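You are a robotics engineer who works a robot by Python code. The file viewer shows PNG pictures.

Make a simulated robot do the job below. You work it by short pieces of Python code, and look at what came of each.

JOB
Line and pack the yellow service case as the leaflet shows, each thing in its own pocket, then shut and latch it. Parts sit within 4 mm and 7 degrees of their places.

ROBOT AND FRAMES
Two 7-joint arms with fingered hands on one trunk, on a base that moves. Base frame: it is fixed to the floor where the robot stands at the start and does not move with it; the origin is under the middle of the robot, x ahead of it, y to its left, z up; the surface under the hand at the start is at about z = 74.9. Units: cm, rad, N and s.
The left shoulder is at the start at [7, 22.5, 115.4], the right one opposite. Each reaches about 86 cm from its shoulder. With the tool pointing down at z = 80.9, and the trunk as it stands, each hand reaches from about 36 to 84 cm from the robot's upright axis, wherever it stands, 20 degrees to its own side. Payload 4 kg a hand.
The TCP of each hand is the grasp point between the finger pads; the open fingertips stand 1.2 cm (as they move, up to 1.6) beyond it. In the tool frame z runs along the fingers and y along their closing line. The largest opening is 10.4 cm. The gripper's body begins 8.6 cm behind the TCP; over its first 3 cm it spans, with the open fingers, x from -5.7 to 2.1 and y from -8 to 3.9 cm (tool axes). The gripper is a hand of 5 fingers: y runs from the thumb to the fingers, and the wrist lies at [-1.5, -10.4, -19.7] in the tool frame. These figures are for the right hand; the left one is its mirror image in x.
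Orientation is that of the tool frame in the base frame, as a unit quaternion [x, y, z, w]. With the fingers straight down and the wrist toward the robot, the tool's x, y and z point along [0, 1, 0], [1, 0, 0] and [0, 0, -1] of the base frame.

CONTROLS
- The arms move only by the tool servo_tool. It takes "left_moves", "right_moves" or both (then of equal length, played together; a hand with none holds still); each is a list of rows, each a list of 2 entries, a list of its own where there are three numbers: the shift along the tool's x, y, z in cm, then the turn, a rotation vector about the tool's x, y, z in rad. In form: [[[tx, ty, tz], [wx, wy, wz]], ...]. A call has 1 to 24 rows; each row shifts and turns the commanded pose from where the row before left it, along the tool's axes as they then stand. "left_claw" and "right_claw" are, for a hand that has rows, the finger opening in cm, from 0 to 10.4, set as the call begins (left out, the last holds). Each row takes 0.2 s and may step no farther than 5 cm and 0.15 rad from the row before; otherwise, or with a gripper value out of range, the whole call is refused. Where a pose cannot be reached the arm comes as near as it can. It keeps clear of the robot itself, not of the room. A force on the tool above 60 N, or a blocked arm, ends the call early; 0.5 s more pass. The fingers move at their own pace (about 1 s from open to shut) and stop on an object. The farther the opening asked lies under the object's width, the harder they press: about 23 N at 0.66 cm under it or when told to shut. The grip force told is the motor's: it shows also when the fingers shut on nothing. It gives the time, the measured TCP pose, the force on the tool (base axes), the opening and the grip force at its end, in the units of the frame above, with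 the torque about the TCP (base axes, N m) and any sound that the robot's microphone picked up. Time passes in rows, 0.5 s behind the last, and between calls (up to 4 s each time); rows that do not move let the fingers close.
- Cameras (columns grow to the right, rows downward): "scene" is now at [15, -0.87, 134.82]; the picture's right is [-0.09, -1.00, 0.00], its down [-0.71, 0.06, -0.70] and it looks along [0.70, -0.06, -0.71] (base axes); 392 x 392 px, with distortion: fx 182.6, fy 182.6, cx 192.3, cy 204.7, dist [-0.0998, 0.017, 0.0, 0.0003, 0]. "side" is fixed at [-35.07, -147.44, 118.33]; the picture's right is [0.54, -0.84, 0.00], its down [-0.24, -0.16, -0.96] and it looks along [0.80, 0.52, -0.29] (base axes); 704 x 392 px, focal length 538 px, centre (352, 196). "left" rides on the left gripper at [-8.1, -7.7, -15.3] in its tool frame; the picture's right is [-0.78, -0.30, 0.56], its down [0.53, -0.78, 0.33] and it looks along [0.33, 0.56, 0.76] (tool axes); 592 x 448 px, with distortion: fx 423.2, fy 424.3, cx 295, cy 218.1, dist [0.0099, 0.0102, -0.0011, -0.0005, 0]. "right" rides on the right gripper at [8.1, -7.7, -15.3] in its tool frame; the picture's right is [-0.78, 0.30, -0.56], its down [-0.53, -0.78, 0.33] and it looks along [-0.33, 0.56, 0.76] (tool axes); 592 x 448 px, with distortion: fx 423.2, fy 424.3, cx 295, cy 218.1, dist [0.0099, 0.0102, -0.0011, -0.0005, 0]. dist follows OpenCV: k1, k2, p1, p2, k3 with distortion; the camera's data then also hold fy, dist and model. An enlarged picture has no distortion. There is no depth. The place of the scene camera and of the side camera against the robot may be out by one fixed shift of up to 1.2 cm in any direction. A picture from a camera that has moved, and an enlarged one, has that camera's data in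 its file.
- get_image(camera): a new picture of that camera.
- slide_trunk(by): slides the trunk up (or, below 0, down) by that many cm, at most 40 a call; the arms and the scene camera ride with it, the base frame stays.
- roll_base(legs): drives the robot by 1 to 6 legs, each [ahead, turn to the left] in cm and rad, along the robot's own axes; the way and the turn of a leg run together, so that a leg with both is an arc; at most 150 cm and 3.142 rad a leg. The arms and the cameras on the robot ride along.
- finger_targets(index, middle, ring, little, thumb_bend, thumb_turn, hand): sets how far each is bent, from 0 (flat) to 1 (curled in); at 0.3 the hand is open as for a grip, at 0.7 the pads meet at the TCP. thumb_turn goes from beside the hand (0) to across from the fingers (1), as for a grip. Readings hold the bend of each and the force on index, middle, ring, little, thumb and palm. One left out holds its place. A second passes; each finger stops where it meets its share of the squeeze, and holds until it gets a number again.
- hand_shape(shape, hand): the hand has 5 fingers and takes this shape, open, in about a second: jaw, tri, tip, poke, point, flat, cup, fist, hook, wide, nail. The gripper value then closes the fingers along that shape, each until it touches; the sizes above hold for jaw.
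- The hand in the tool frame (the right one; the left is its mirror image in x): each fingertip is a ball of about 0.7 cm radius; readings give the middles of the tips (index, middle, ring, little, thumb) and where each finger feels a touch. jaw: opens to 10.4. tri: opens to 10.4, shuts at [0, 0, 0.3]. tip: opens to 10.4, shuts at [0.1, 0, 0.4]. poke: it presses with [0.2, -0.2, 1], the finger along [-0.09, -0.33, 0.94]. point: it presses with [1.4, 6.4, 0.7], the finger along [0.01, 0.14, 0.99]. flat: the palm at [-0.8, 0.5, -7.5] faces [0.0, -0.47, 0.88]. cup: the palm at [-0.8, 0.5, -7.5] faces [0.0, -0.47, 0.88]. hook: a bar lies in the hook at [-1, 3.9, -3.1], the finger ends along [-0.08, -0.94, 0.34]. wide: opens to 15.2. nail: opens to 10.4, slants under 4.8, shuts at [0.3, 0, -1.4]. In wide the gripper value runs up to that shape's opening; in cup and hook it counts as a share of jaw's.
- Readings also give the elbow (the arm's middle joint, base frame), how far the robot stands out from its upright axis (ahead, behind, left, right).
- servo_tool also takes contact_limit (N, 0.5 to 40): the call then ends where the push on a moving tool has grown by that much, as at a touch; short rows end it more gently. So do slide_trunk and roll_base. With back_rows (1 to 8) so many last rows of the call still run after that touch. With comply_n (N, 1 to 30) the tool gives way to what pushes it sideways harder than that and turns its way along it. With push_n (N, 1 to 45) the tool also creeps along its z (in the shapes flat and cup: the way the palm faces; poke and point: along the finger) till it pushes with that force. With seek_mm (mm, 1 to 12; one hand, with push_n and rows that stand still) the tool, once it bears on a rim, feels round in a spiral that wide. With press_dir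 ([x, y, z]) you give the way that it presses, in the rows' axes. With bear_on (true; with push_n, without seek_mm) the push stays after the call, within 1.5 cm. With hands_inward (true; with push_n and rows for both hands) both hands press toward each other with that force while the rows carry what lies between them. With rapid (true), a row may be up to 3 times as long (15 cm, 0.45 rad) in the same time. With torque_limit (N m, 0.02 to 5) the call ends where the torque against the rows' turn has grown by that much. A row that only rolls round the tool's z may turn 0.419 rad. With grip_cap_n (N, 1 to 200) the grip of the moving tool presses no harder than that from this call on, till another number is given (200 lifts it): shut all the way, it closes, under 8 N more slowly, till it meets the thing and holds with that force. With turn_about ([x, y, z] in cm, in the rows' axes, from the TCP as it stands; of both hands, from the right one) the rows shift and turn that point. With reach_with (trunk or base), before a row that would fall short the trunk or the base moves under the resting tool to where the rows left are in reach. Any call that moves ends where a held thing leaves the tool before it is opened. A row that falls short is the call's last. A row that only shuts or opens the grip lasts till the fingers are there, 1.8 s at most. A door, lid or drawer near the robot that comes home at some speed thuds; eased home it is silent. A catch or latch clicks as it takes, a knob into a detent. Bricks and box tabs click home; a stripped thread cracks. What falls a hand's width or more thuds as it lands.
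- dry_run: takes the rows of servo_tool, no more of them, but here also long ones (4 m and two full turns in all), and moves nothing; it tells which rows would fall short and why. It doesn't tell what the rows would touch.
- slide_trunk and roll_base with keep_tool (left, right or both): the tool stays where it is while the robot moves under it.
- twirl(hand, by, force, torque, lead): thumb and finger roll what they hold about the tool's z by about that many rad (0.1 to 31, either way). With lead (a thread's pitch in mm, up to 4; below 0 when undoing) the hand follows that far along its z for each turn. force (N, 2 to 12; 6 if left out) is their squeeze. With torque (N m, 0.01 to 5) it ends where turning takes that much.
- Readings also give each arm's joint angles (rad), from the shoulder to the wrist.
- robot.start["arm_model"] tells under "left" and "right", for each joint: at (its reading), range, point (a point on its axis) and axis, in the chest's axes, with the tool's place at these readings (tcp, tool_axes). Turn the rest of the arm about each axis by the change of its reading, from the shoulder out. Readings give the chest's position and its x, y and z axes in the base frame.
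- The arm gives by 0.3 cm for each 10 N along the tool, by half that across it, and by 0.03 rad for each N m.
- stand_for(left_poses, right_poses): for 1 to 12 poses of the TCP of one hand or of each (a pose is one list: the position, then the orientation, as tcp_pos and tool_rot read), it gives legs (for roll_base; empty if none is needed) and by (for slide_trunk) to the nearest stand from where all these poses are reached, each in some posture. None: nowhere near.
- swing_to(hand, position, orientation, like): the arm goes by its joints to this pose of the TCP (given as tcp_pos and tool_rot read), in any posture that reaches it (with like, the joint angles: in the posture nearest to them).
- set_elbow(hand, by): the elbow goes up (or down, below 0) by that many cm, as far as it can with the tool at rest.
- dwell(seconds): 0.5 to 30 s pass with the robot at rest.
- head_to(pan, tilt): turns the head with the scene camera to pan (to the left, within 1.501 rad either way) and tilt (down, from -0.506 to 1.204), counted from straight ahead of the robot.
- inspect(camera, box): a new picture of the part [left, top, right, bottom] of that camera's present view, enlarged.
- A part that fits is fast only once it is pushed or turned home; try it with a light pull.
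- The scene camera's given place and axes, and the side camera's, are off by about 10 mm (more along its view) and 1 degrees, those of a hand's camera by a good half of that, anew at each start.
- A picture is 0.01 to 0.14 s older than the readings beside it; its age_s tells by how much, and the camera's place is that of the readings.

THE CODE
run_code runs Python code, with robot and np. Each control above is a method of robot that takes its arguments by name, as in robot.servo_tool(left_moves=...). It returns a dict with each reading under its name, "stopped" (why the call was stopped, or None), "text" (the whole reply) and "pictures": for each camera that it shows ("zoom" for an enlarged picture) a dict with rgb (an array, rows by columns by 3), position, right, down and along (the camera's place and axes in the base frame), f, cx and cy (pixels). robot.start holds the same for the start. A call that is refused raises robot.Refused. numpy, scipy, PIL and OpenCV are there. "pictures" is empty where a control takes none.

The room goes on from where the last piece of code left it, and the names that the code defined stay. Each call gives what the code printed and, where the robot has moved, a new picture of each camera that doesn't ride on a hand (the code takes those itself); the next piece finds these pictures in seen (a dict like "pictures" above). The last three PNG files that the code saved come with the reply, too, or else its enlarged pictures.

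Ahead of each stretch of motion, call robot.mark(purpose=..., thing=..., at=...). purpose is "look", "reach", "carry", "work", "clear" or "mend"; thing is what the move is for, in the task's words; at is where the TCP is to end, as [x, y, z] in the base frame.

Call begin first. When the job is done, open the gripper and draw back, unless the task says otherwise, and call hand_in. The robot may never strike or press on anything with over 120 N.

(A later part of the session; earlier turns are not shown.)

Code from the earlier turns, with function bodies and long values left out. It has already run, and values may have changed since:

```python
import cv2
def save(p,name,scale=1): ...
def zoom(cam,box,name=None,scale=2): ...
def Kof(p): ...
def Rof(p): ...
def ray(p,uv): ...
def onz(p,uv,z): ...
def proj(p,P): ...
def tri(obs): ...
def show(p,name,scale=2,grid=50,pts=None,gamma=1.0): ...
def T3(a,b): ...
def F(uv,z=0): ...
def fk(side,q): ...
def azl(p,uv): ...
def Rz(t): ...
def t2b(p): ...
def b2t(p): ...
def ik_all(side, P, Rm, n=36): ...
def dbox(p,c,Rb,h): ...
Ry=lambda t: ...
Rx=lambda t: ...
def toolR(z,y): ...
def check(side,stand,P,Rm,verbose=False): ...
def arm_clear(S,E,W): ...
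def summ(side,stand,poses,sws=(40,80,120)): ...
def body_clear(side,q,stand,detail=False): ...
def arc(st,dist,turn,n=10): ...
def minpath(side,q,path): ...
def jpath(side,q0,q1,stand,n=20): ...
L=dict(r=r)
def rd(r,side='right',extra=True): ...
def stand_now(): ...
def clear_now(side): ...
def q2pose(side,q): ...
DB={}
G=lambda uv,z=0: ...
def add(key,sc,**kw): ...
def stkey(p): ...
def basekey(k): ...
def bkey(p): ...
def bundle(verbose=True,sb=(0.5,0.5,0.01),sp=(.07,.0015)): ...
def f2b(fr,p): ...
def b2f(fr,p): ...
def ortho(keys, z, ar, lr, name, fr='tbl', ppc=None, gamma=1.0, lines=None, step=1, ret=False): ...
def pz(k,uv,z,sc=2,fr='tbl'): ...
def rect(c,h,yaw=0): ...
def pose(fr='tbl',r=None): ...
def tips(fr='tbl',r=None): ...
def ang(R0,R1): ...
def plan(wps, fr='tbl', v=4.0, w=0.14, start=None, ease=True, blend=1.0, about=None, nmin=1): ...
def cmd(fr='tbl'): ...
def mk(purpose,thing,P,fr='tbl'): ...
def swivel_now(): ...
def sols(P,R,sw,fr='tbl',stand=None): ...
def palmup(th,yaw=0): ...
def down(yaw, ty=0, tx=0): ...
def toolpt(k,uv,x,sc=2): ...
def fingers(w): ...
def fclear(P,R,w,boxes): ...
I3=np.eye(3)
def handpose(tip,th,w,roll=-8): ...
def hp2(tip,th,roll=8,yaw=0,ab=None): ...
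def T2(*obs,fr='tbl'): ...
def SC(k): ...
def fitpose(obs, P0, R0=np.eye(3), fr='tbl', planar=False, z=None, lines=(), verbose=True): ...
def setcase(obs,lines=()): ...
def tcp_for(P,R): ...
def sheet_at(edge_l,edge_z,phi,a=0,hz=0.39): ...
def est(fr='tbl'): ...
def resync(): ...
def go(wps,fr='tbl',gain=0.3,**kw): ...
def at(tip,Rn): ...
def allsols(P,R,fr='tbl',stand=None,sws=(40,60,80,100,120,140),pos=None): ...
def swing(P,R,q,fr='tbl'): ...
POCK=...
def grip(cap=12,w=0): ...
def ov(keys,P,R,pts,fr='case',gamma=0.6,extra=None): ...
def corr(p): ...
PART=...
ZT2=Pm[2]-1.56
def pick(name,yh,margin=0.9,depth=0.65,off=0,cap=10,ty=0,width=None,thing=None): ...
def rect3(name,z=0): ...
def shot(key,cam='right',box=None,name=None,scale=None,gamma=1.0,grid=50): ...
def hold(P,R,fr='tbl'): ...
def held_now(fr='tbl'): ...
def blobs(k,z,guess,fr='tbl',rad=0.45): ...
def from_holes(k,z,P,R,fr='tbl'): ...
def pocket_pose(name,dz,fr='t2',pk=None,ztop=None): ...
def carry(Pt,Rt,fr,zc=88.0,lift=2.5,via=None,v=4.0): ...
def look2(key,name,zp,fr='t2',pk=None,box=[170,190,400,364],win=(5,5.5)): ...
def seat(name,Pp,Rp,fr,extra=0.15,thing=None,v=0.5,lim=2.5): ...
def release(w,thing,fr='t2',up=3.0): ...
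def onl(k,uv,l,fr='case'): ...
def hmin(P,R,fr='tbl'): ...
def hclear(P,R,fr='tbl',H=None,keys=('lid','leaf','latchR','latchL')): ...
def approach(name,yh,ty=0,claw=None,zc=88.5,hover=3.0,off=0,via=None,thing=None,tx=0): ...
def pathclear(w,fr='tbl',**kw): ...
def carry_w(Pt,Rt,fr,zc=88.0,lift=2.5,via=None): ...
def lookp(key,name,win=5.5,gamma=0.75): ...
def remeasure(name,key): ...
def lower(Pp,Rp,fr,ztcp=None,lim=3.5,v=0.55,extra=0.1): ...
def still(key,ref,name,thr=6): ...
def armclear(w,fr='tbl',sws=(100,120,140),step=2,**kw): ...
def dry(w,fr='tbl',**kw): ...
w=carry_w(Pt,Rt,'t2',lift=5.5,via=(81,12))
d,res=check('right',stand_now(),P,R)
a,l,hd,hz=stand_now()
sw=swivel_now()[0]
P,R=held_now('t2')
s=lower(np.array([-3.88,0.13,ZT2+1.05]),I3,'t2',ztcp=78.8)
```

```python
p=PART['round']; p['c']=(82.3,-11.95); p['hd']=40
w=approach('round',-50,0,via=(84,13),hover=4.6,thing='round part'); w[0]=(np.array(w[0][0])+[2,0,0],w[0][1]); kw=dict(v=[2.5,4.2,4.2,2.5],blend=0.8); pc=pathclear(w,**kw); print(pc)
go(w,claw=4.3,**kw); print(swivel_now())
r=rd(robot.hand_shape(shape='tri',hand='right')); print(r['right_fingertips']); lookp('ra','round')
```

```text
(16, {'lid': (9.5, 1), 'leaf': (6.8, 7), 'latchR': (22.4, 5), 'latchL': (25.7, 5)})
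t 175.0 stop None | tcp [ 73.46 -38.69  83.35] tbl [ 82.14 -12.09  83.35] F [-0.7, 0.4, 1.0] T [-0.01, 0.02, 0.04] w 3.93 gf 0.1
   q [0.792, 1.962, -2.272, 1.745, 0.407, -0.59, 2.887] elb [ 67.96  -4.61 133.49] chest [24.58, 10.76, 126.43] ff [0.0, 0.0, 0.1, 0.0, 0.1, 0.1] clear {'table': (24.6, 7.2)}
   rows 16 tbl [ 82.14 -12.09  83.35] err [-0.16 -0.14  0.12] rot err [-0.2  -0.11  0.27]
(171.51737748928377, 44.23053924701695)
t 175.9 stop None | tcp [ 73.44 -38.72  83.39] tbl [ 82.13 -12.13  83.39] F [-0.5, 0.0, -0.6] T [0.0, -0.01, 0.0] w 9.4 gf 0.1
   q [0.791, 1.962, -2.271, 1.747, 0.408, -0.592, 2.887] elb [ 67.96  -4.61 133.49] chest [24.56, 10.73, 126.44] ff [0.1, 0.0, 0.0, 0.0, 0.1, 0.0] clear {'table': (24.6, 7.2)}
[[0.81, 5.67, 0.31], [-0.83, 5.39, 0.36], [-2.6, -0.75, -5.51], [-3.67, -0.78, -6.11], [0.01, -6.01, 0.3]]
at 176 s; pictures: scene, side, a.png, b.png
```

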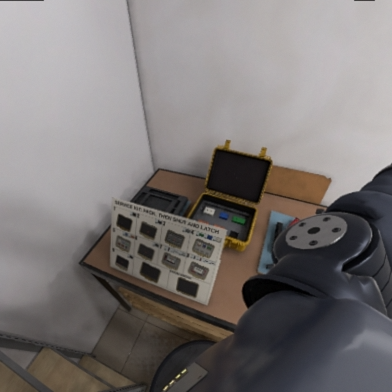

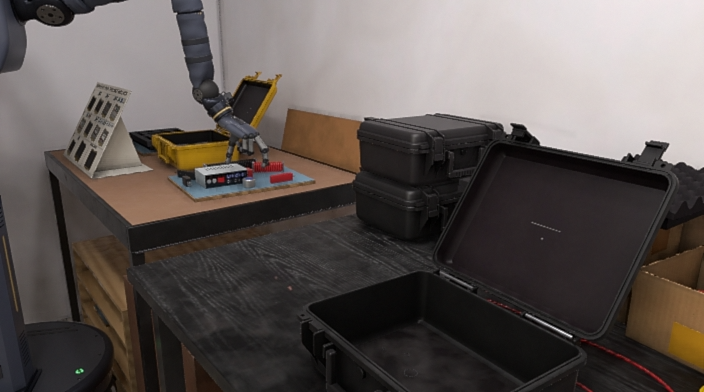

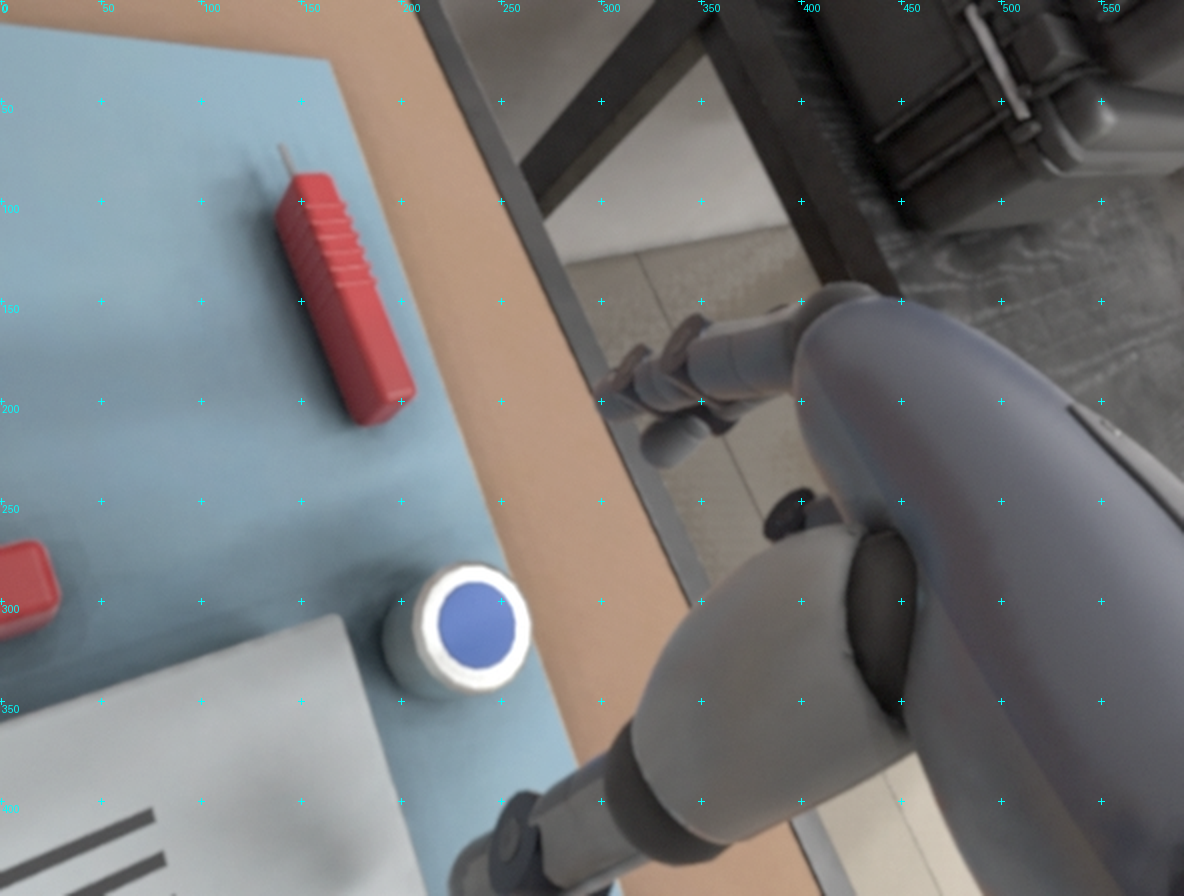

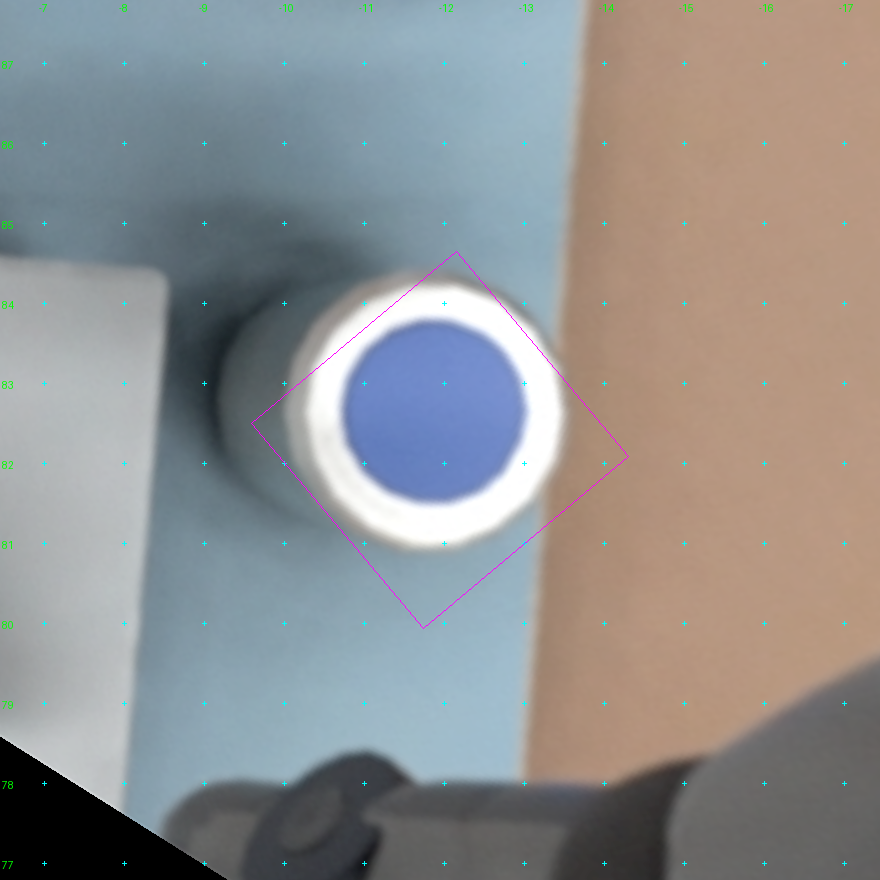

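```python
p=PART['round']; p['c']=(82.63,-11.83)
assert still('rb','ra','round')
ok=pick('round',-50,margin=0.9,depth=0.55,thing='round part')
def bluecap(key,z,c,fr='tbl'):
    im,ppc=ortho(key,z,(c[0]-2.2,c[0]+2.2),(c[1]-2.2,c[1]+2.2),None,fr,ppc=50,ret=True); a=im.astype(float); m=((a[...,2]-a[...,1])>0.18*a[...,2])&((a[...,2]-a[...,0])>0.25*a[...,2])
    n,lab,st,ce=cv2.connectedComponentsWithStats(m.astype(np.uint8)); i=1+np.argmax(st[1:,4]); 
    P=np.array([c[0]+2.2-(ce[i][1]+.5)/ppc,c[1]+2.2-(ce[i][0]+.5)/ppc,z]); print('cap',P,'dia',2*np.sqrt(st[i,4]/np.pi)/ppc,st[i,2:4]/ppc); return P
print(bluecap('rb',78.3,p['c']))
if ok:
    shot('rc',name='c.png',gamma=0.7); P=bluecap('rc',78.3,p['c']); hold(P,Rz(np.radians(-50-3.8-12))); print(L['held'])
    Pp,Rp=pocket_pose('round',2.3,ztop=ZT2+1.15); Pt,Rt=tcp_for(Pp+[0,0.05,0],Rp); print(Pt,Rt)
    w=carry_w(Pt,Rt,'t2',lift=5,via=(83,12)); kw=dict(v=[1.5,4.2,4.2,2.5],blend=0.8); pc=pathclear(w,**kw); print(pc); armclear(w,sws=(0,20,40,80,120),step=3,**kw)
```

```text
still? 0.998
t 178.6 stop None | tcp [ 74.18 -38.55  78.33] tbl [ 82.77 -11.72  78.33] F [0.4, -0.6, 0.4] T [0.01, 0.02, 0.03] w 4.17 gf 0.0
   rows 7 tbl [ 82.77 -11.72  78.33] err [0.14 0.11 0.25] rot err [-0.04 -0.16  0.27]
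t 179.7 stop None | tcp [ 74.15 -38.56  78.37] tbl [ 82.75 -11.74  78.37] F [0.2, -0.4, 0.7] T [-0.03, -0.01, 0.01] w 2.81 gf 4.6
   q [0.998, 1.799, -2.541, 1.604, 0.36, -0.574, 3.03] elb [ 70.13  -3.2  128.61] chest [24.56, 10.74, 126.44] ff [1.2, 1.5, 0.1, 0.0, 3.0, 0.0] clear {'table': (19.4, 2.0)}
   right_touch [[0.53, 1.32, 0.42], [-0.86, 1.46, 0.44], None, None, [-0.18, -1.93, 0.31]]
   tips [[0.99, 1.92, 0.39], [-0.9, 2.1, 0.37], [-2.48, -0.66, -5.57], [-3.6, -0.85, -6.2], [0.1, -2.42, 0.35]]
cap [ 82.66 -11.88  78.3 ] dia 2.2808894711905427 [2.3  2.28]
[ 82.66 -11.88  78.3 ]
cap [ 82.42 -11.83  78.3 ] dia 2.2872443335612043 [2.34 2.26]
(array([-0.22, -0.14, -0.15]), array([[-0.27,  0.96,  0.  ],
       [ 0.96,  0.27,  0.  ],
       [ 0.  ,  0.  , -1.  ]]))
[-3.84 -7.17 80.67] [[-0.27  0.96  0.  ]
 [ 0.96  0.27  0.  ]
 [ 0.    0.   -1.  ]]
(17, {'lid': (9.2, 5), 'leaf': (4.8, 6), 'latchR': (23.2, 5), 'latchL': (28.2, 5)})
   ([83.0, -12.0, 78.0], {0: (13.8, 0.33), 20: (14.9, 0.6), 40: (17.9, 0.88), 80: (19.5, 1.44), 120: (19.5, 2.01)})
   ([83.0, -12.0, 82.0], {0: (14.0, 0.3), 20: (15.1, 0.58), 40: (18.4, 0.86), 80: (23.2, 1.42), 120: (23.2, 1.98)})
   ([83.0, -3.0, 85.0], {0: (12.9, 0.24), 20: (14.7, 0.54), 40: (18.4, 0.84), 80: (24.6, 1.43), 120: (24.6, 2.02)})
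   ([83.0, 9.0, 87.0], {0: (11.5, 0.23), 20: (14.5, 0.54), 40: (16.5, 0.85), 80: (16.6, 1.46), 120: (16.6, 2.07)})
   ([82.0, 21.0, 88.0], {0: (6.8, 0.13), 20: (9.0, 0.45), 40: (9.9, 0.76), 80: (9.9, 1.38), 120: (9.9, 2.01)})
   ([81.0, 27.0, 84.0], {0: (3.3, 0.06), 20: (4.8, 0.37), 40: (5.5, 0.68), 80: (5.6, 1.31), 120: (5.6, 1.98)})
   ([81.0, 27.0, 81.0], {0: (3.4, 0.06), 20: (4.6, 0.38), 40: (5.1, 0.69), 80: (5.1, 1.34), 120: (5.1, 2.01)})
at 180 s; pictures: scene, side, c.png
```

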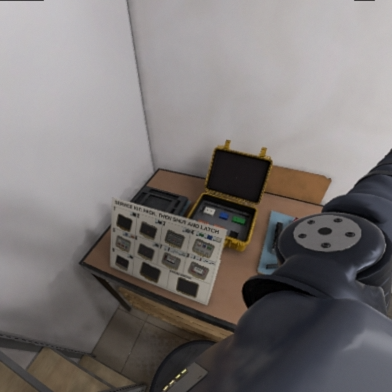

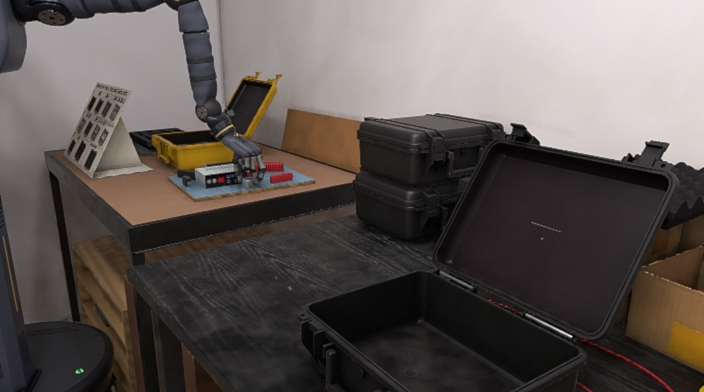

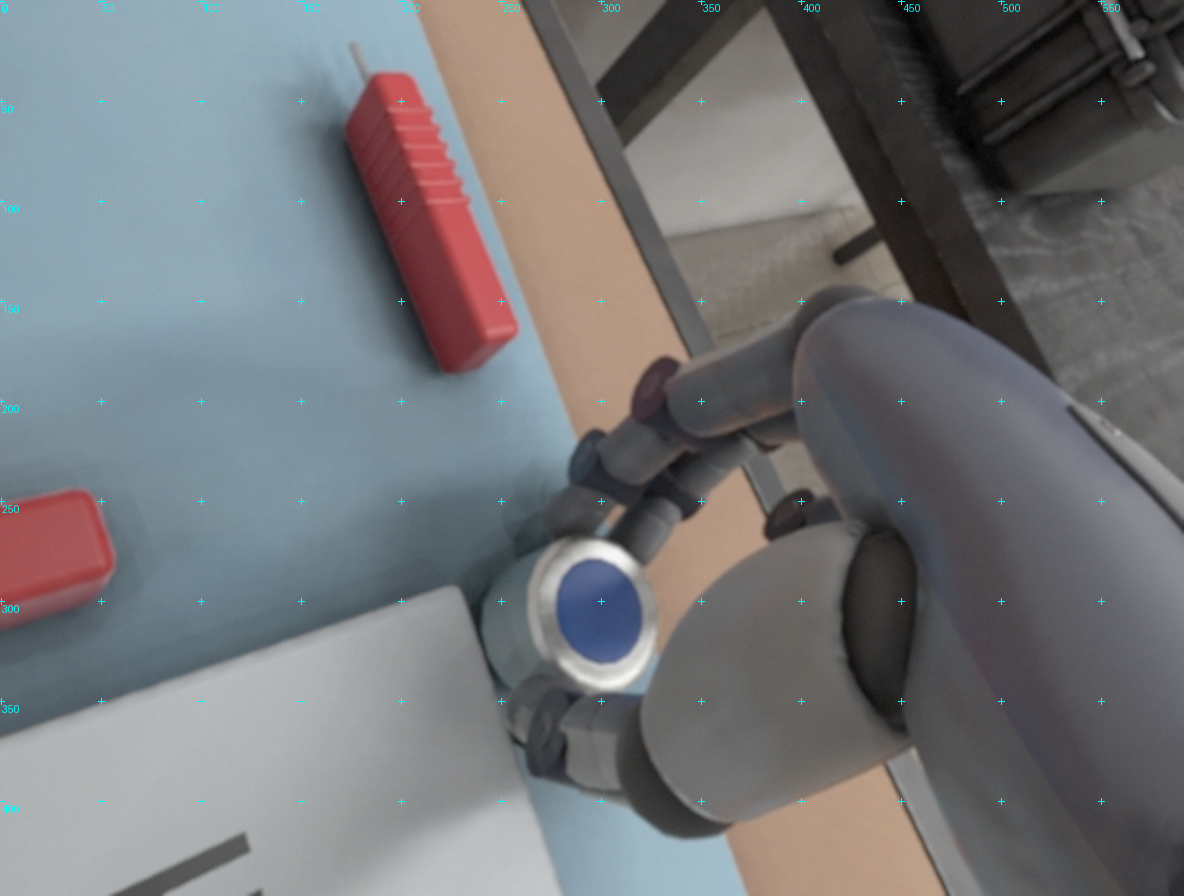

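```python
mk('carry','round part',Pt-[0,0,1.8],'t2'); go(w,**kw); print(swivel_now())
look2('rd','round',ZT2); P,R=held_now('t2'); print(bluecap('rd',P[2],P,'t2'))
```

```text
t 183.4 stop None | tcp [85.36 -1.35 80.37] tbl [80.96 27.08 80.37] F [-1.1, -0.5, -0.1] T [0.02, 0.03, 0.0] w 2.8 gf 7.1
   q [0.726, 1.541, -1.689, 1.944, 0.211, -0.934, 2.19] elb [ 73.93   4.21 124.37] chest [24.59, 10.76, 126.44] ff [2.3, 4.8, 0.1, 0.1, 6.9, 0.0] clear {'leaf': (5.1, 6.5), 'lid': (26.3, 9.1), 'table': (21.6, 4.2), 'case': (13.2, -4.3)}
   right_touch [[0.65, 1.45, 0.39], [-0.83, 1.55, 0.39], None, None, [-0.13, -1.8, 0.36]]
   rows 17 tbl [80.96 27.08 80.37] err [-0.07 -0.13 -0.3 ] rot err [-0.09 -0.07 -0.16]
(129.6151205801074, 39.40646267120288)
held [-3.93 -7.46 80.72] [-0.03 -0.02 -0.05]
cap [-3.79 -7.46 80.72] dia 2.329167029692714 [2.34 2.34]
[-3.79 -7.46 80.72]
at 183 s; pictures: scene, side, a.png, b.png
```

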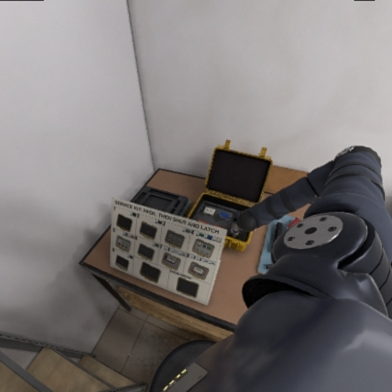

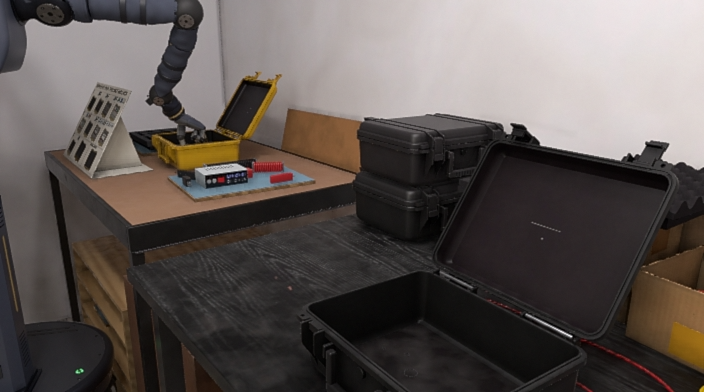

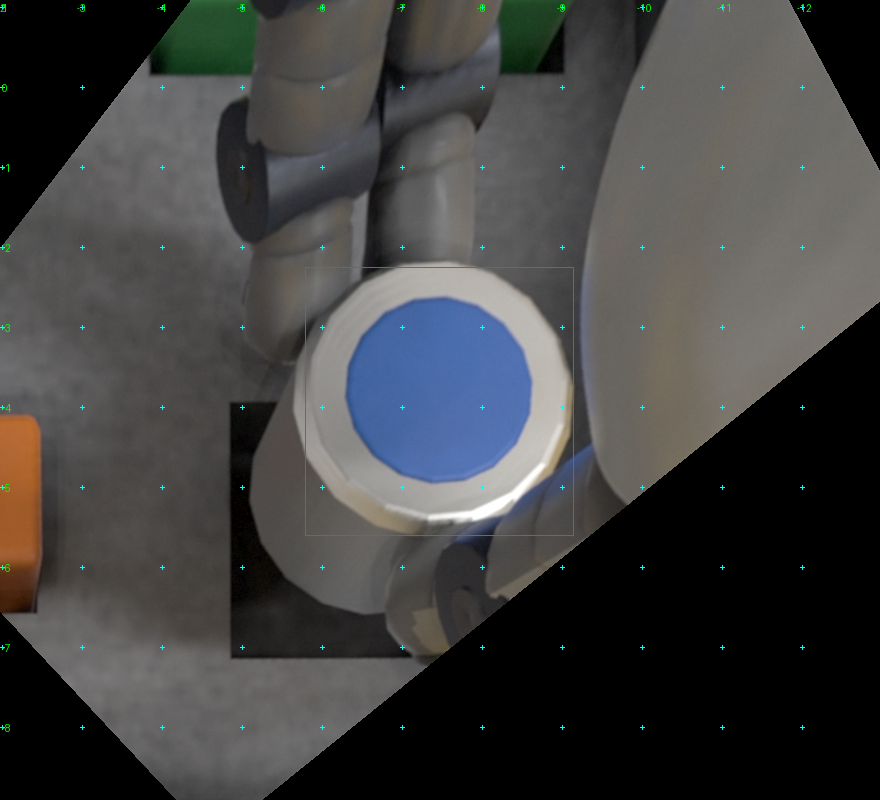

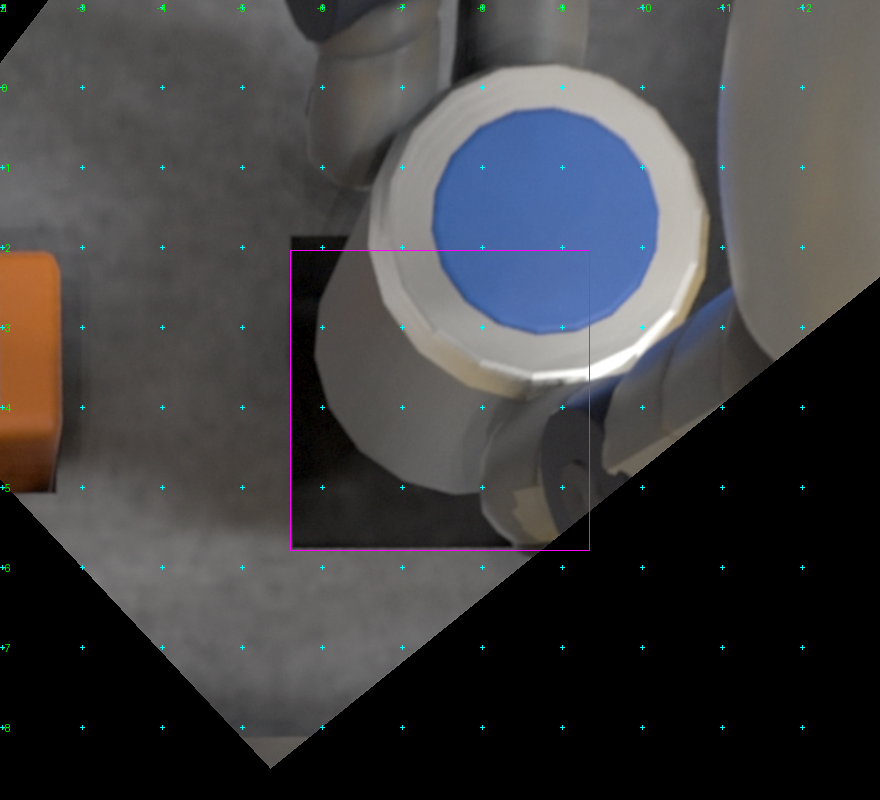

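```python
P,R=held_now('t2'); hold(np.array([-3.79,-7.44,P[2]]),R,'t2')
s=lower(np.array([-3.95,-7.42,ZT2+1.15]),R,'t2',ztcp=78.95)
if s[2]<0.9:
    release(4.2,'round part',up=3.5); shot('rf',name='a.png',gamma=0.7); p=POCK['round']; ortho('rf',ZT2+1.15,(p[0]-4,p[0]+4),(p[1]-5,p[1]+5),'c.png','t2',ppc=80,gamma=0.7,lines=[rect(p,np.array([3.35,3.35])/2)]); print(bluecap('rf',ZT2+1.15,p,'t2'))
shot('st1','scene',box=[125,165,200,240],name='b.png',gamma=0.55)
```

```text
t 184.8 stop None | tcp [85.52 -1.17 79.02] tbl [81.05 27.3  79.02] F [-0.3, -0.3, -0.6] T [0.01, 0.0, 0.02] w 2.83 gf 6.8
   q [0.709, 1.504, -1.696, 1.906, 0.188, -0.929, 2.218] elb [ 74.22   4.78 123.49] chest [24.56, 10.74, 126.44] ff [2.3, 4.8, 0.0, 0.0, 7.1, 0.0] clear {'leaf': (5.3, 7.2), 'lid': (25.6, 8.9), 'table': (20.2, 2.8), 'case': (11.8, -4.9)}
   right_touch [[0.59, 1.43, 0.39], [-0.91, 1.61, 0.4], None, None, [0.0, -1.78, 0.27]]
   rows 5 t2 [-3.82 -7.08 79.02] err [0.19 0.11 0.07] rot err [-0.16 -0.   -0.11]
   short by [0.06 0.03 0.6 ] [2.3, 4.8, 0.0, 0.0, 7.1, 0.0]
t 187.2 stop None | tcp [85.31 -1.05 82.44] tbl [80.82 27.35 82.44] F [-0.5, 0.8, 0.1] T [0.02, -0.01, -0.02] w 4.13 gf 0.0
   rows 6 t2 [-4.06 -7.05 82.44] err [-0.1   0.11 -0.03] rot err [-0.01 -0.05 -0.08]
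cap [-3.87 -7.35 78.51] dia 2.3347362032829704 [2.36 2.34]
[-3.87 -7.35 78.51]
at 187 s; pictures: scene, side, a.png, c.png, b.png
```

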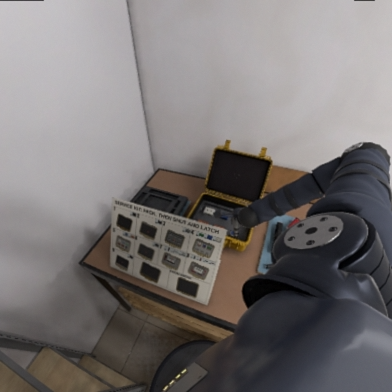

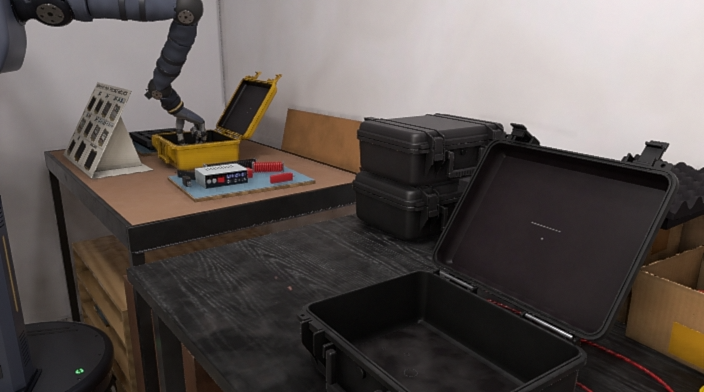

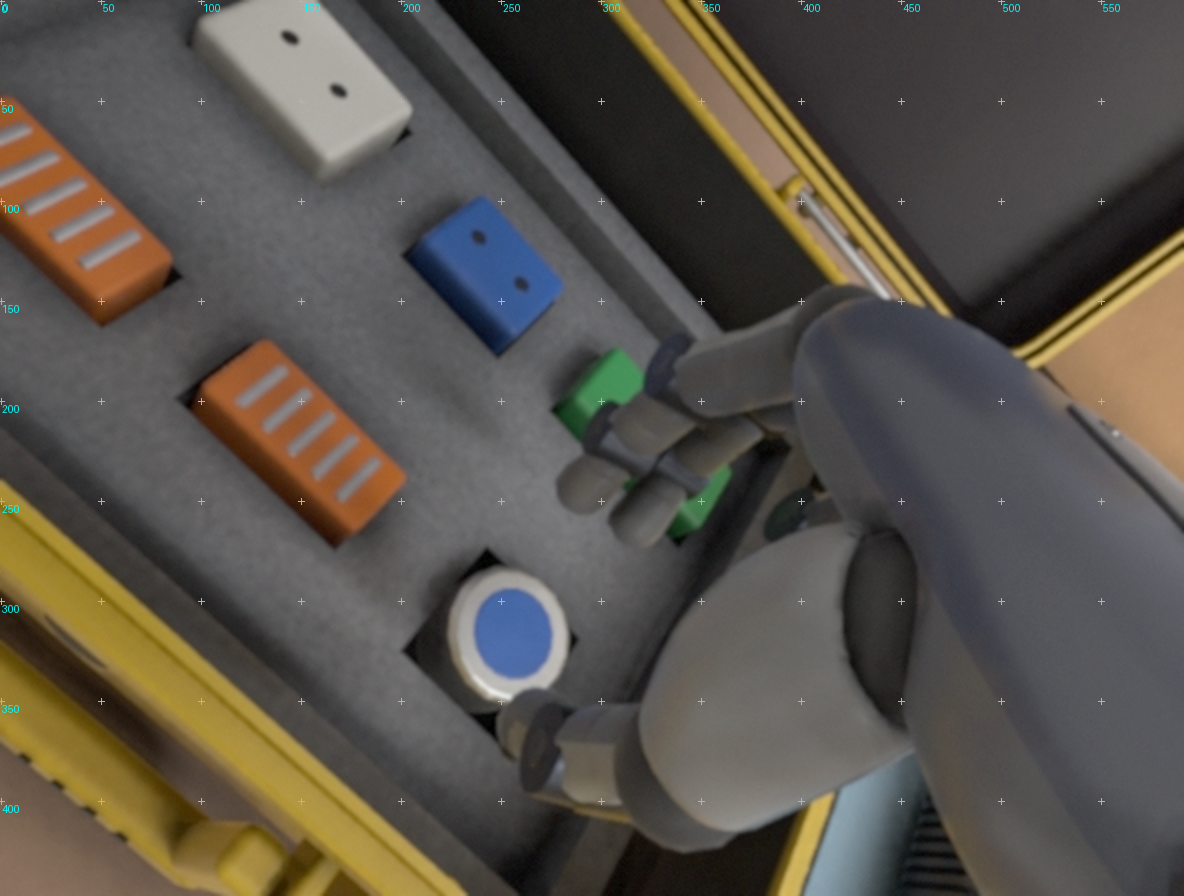

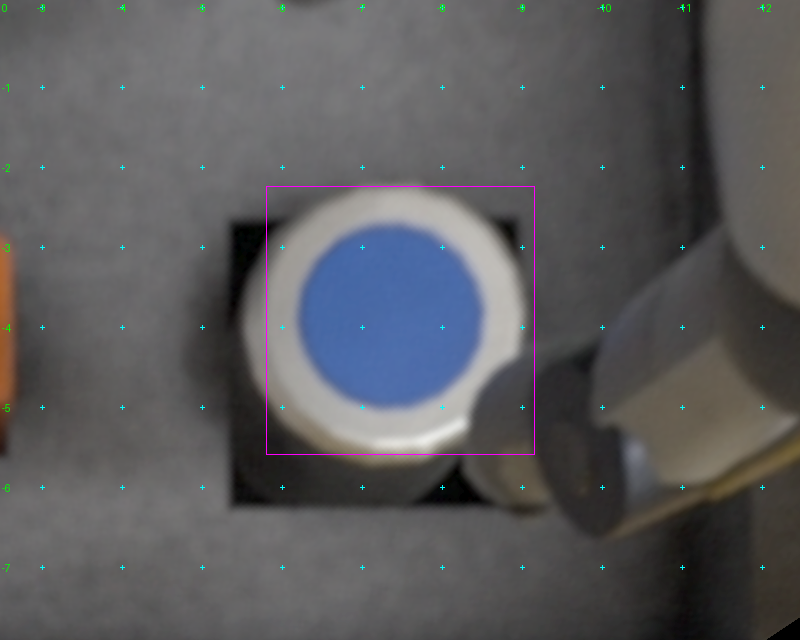

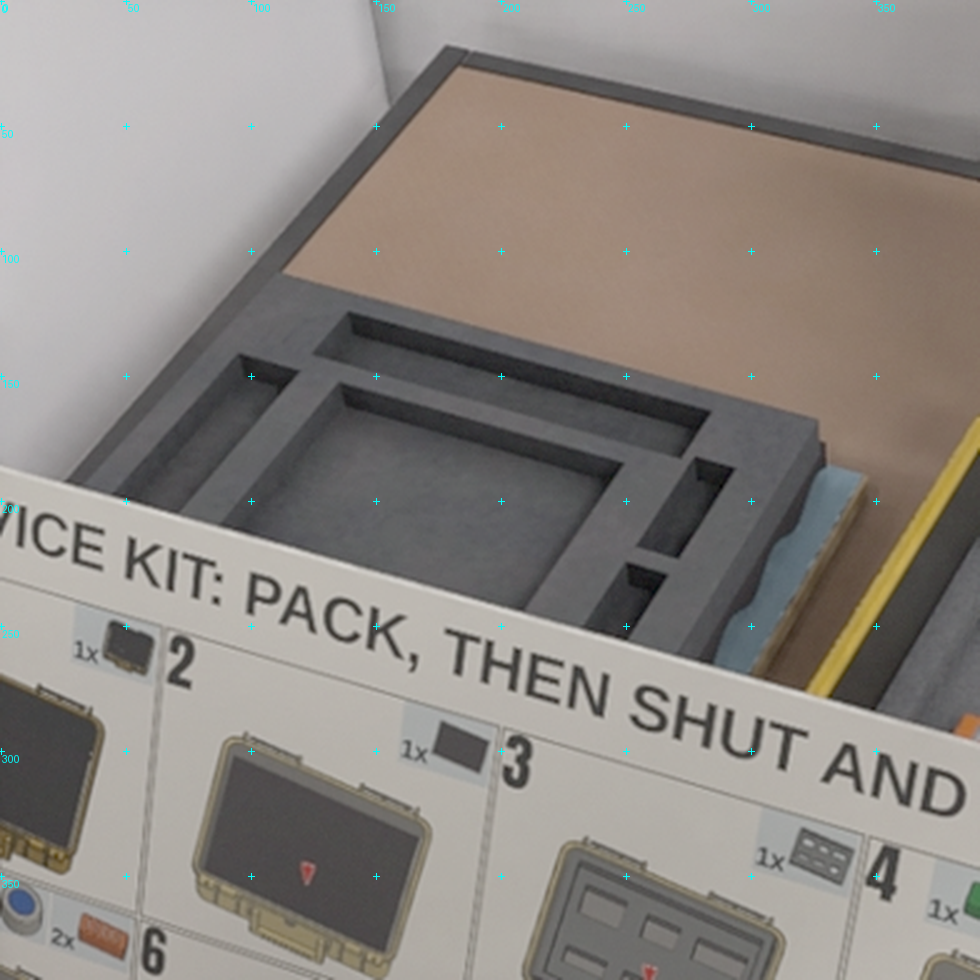

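```python
shot('lfA','scene',box=[128,228,198,298],name='a.png',gamma=0.6,grid=0)
shot('lfB','scene',box=[158,240,222,304],name='b.png',gamma=0.6,grid=0)
ortho('st1',79.9,(72,98),(52,84),'c.png',gamma=0.5,step=2)
for k in ['r17','r18','r19','r20','r21','r22']: print(k,b2t(DB[k]['position']),b2t(DB[k]['tcp']))
```

```text
r17 [ 76.38  70.12 108.37] [83.97 64.78 91.85]
r18 [76.57 71.24 97.81] [84.17 65.62 81.23]
r19 [ 76.4   71.2  102.97] [84.18 65.81 86.61]
r20 [ 77.51  39.57 102.62] [85.09 33.9  86.42]
r21 [77.8  39.76 93.75] [85.35 33.96 77.48]
r22 [ 77.74  37.94 104.41] [85.28 32.06 87.99]
at 187 s; pictures: a.png, b.png, c.png
```

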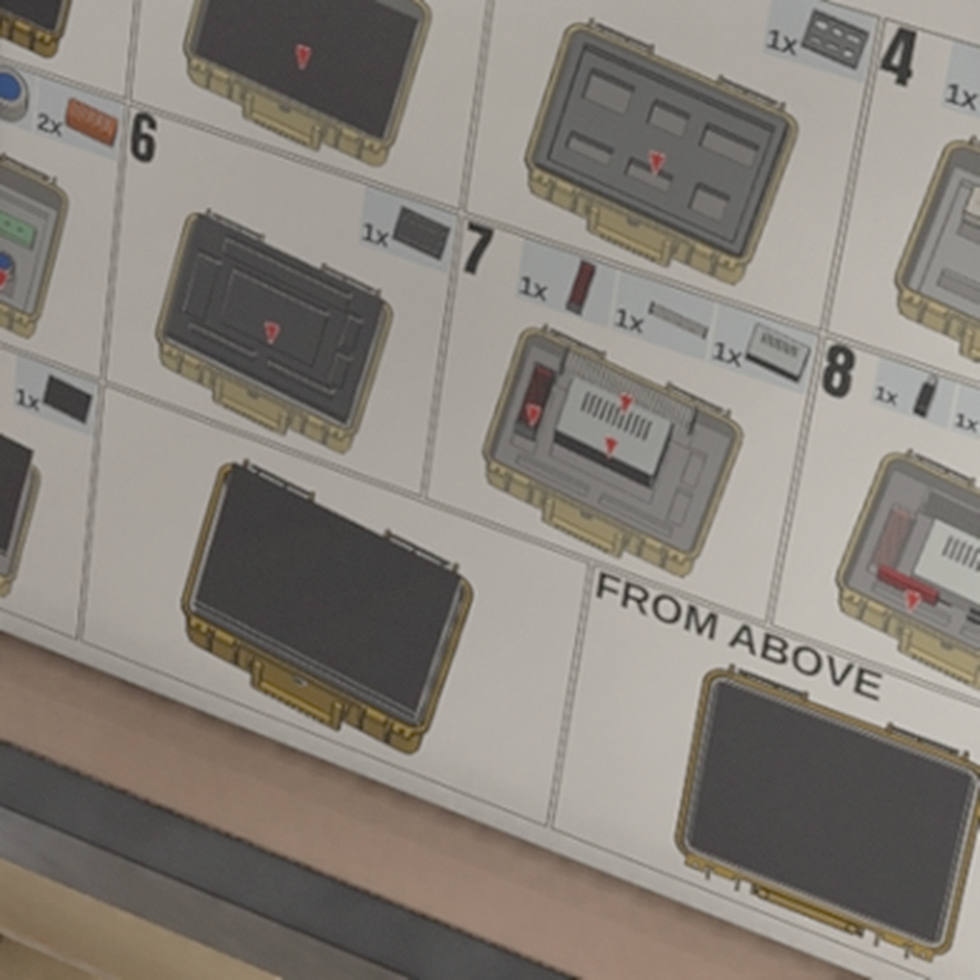

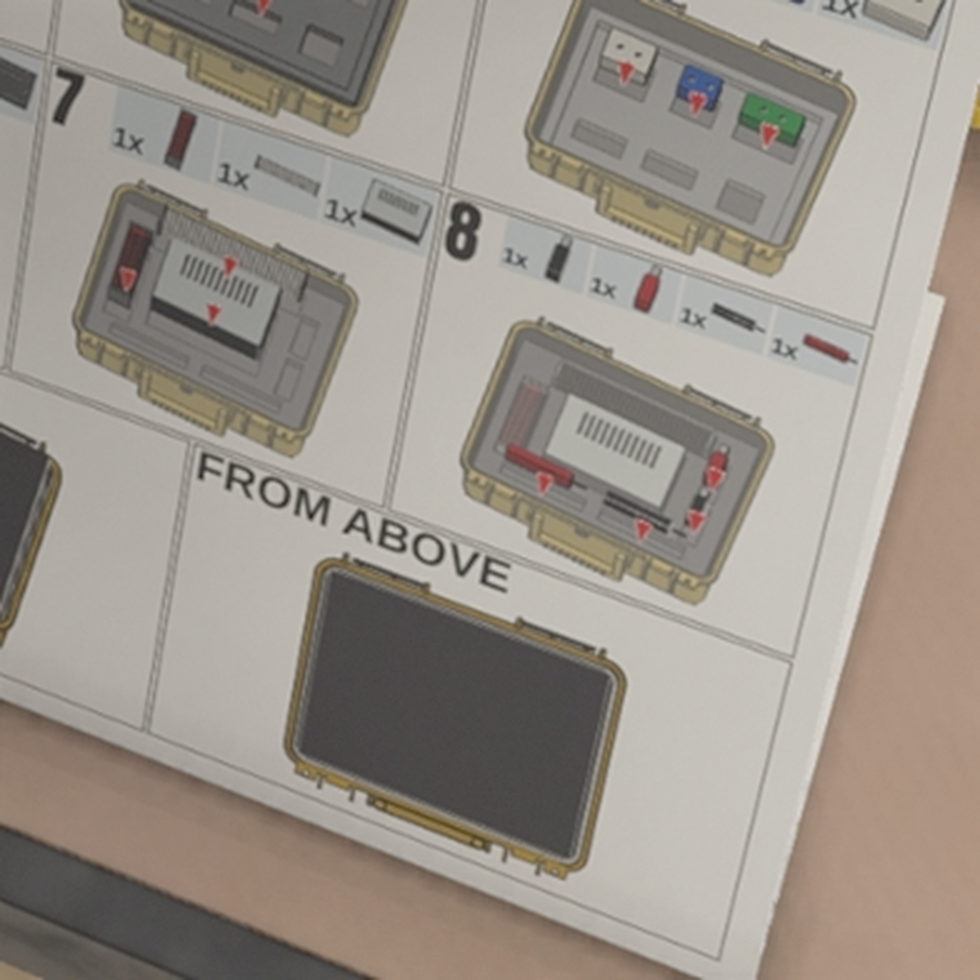

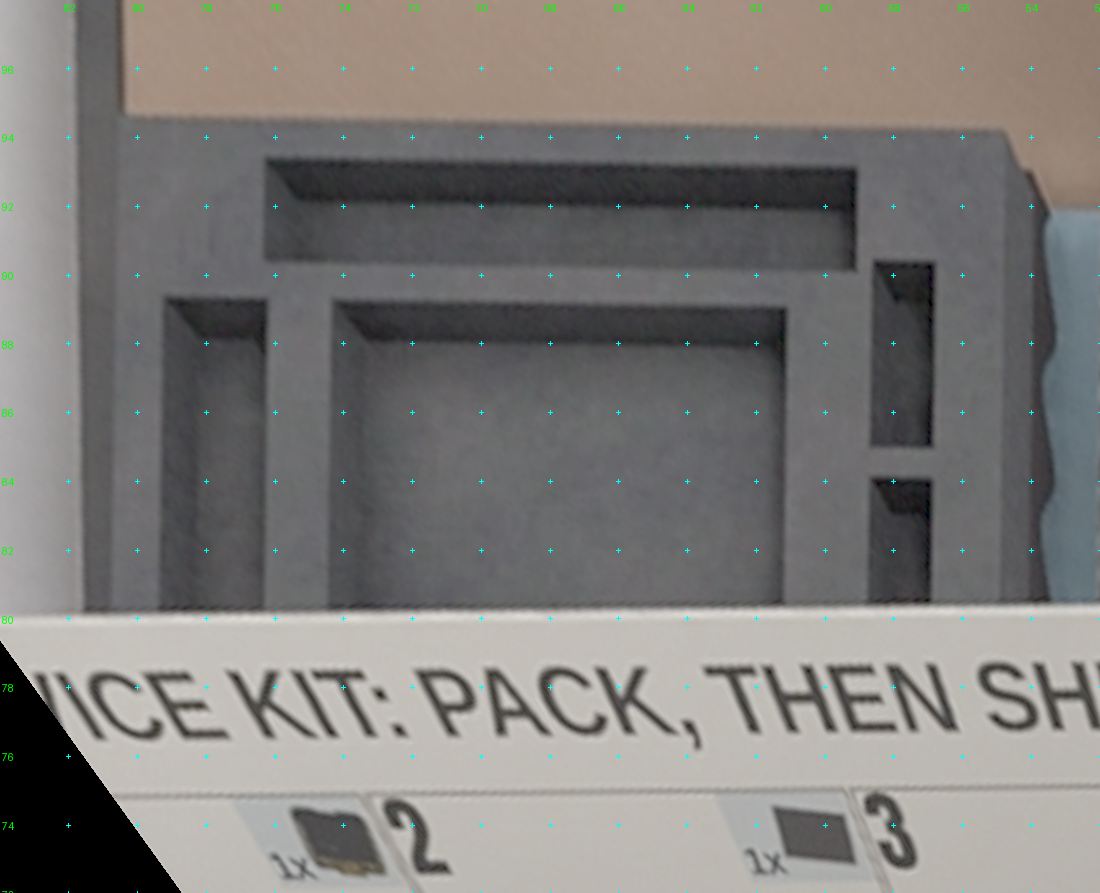

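```python
shot('h1','side',box=[165,100,245,145],name='a.png',gamma=0.7)
P,R=est(); G=np.array([[0,y,z] for y in range(-7,8) for z in range(-10,2,2)],float); G[:,0]=-0.9
show(DB['h1'],'a.png',2,gamma=0.7,grid=0,pts=proj(corr(DB['h1']),f2b('tbl',P+G@R.T)))
print(P,R)
for k in ['r19','r17','s19','s20','s21','d19','d20']:
    print(k,DB[k]['rgb'].shape,DB[k]['f'])
show(DB['r19'],'b.png',2,gamma=0.5)
ortho(['st1'],79.9,(84,96),(53,82),'c.png',gamma=0.5,step=1)
```

```text
[80.88 27.27 82.46] [[-0.21  0.98  0.  ]
 [ 0.98  0.21 -0.  ]
 [-0.    0.   -1.  ]]
r19 (448, 592, 3) 423.2
r17 (448, 592, 3) 423.2
s19 (392, 392, 3) 779.1
s20 (392, 392, 3) 734.4
s21 (392, 392, 3) 734.4
d19 (392, 704, 3) 2345.5
d20 (392, 704, 3) 2010.4
at 187 s; pictures: a.png, b.png, c.png
```

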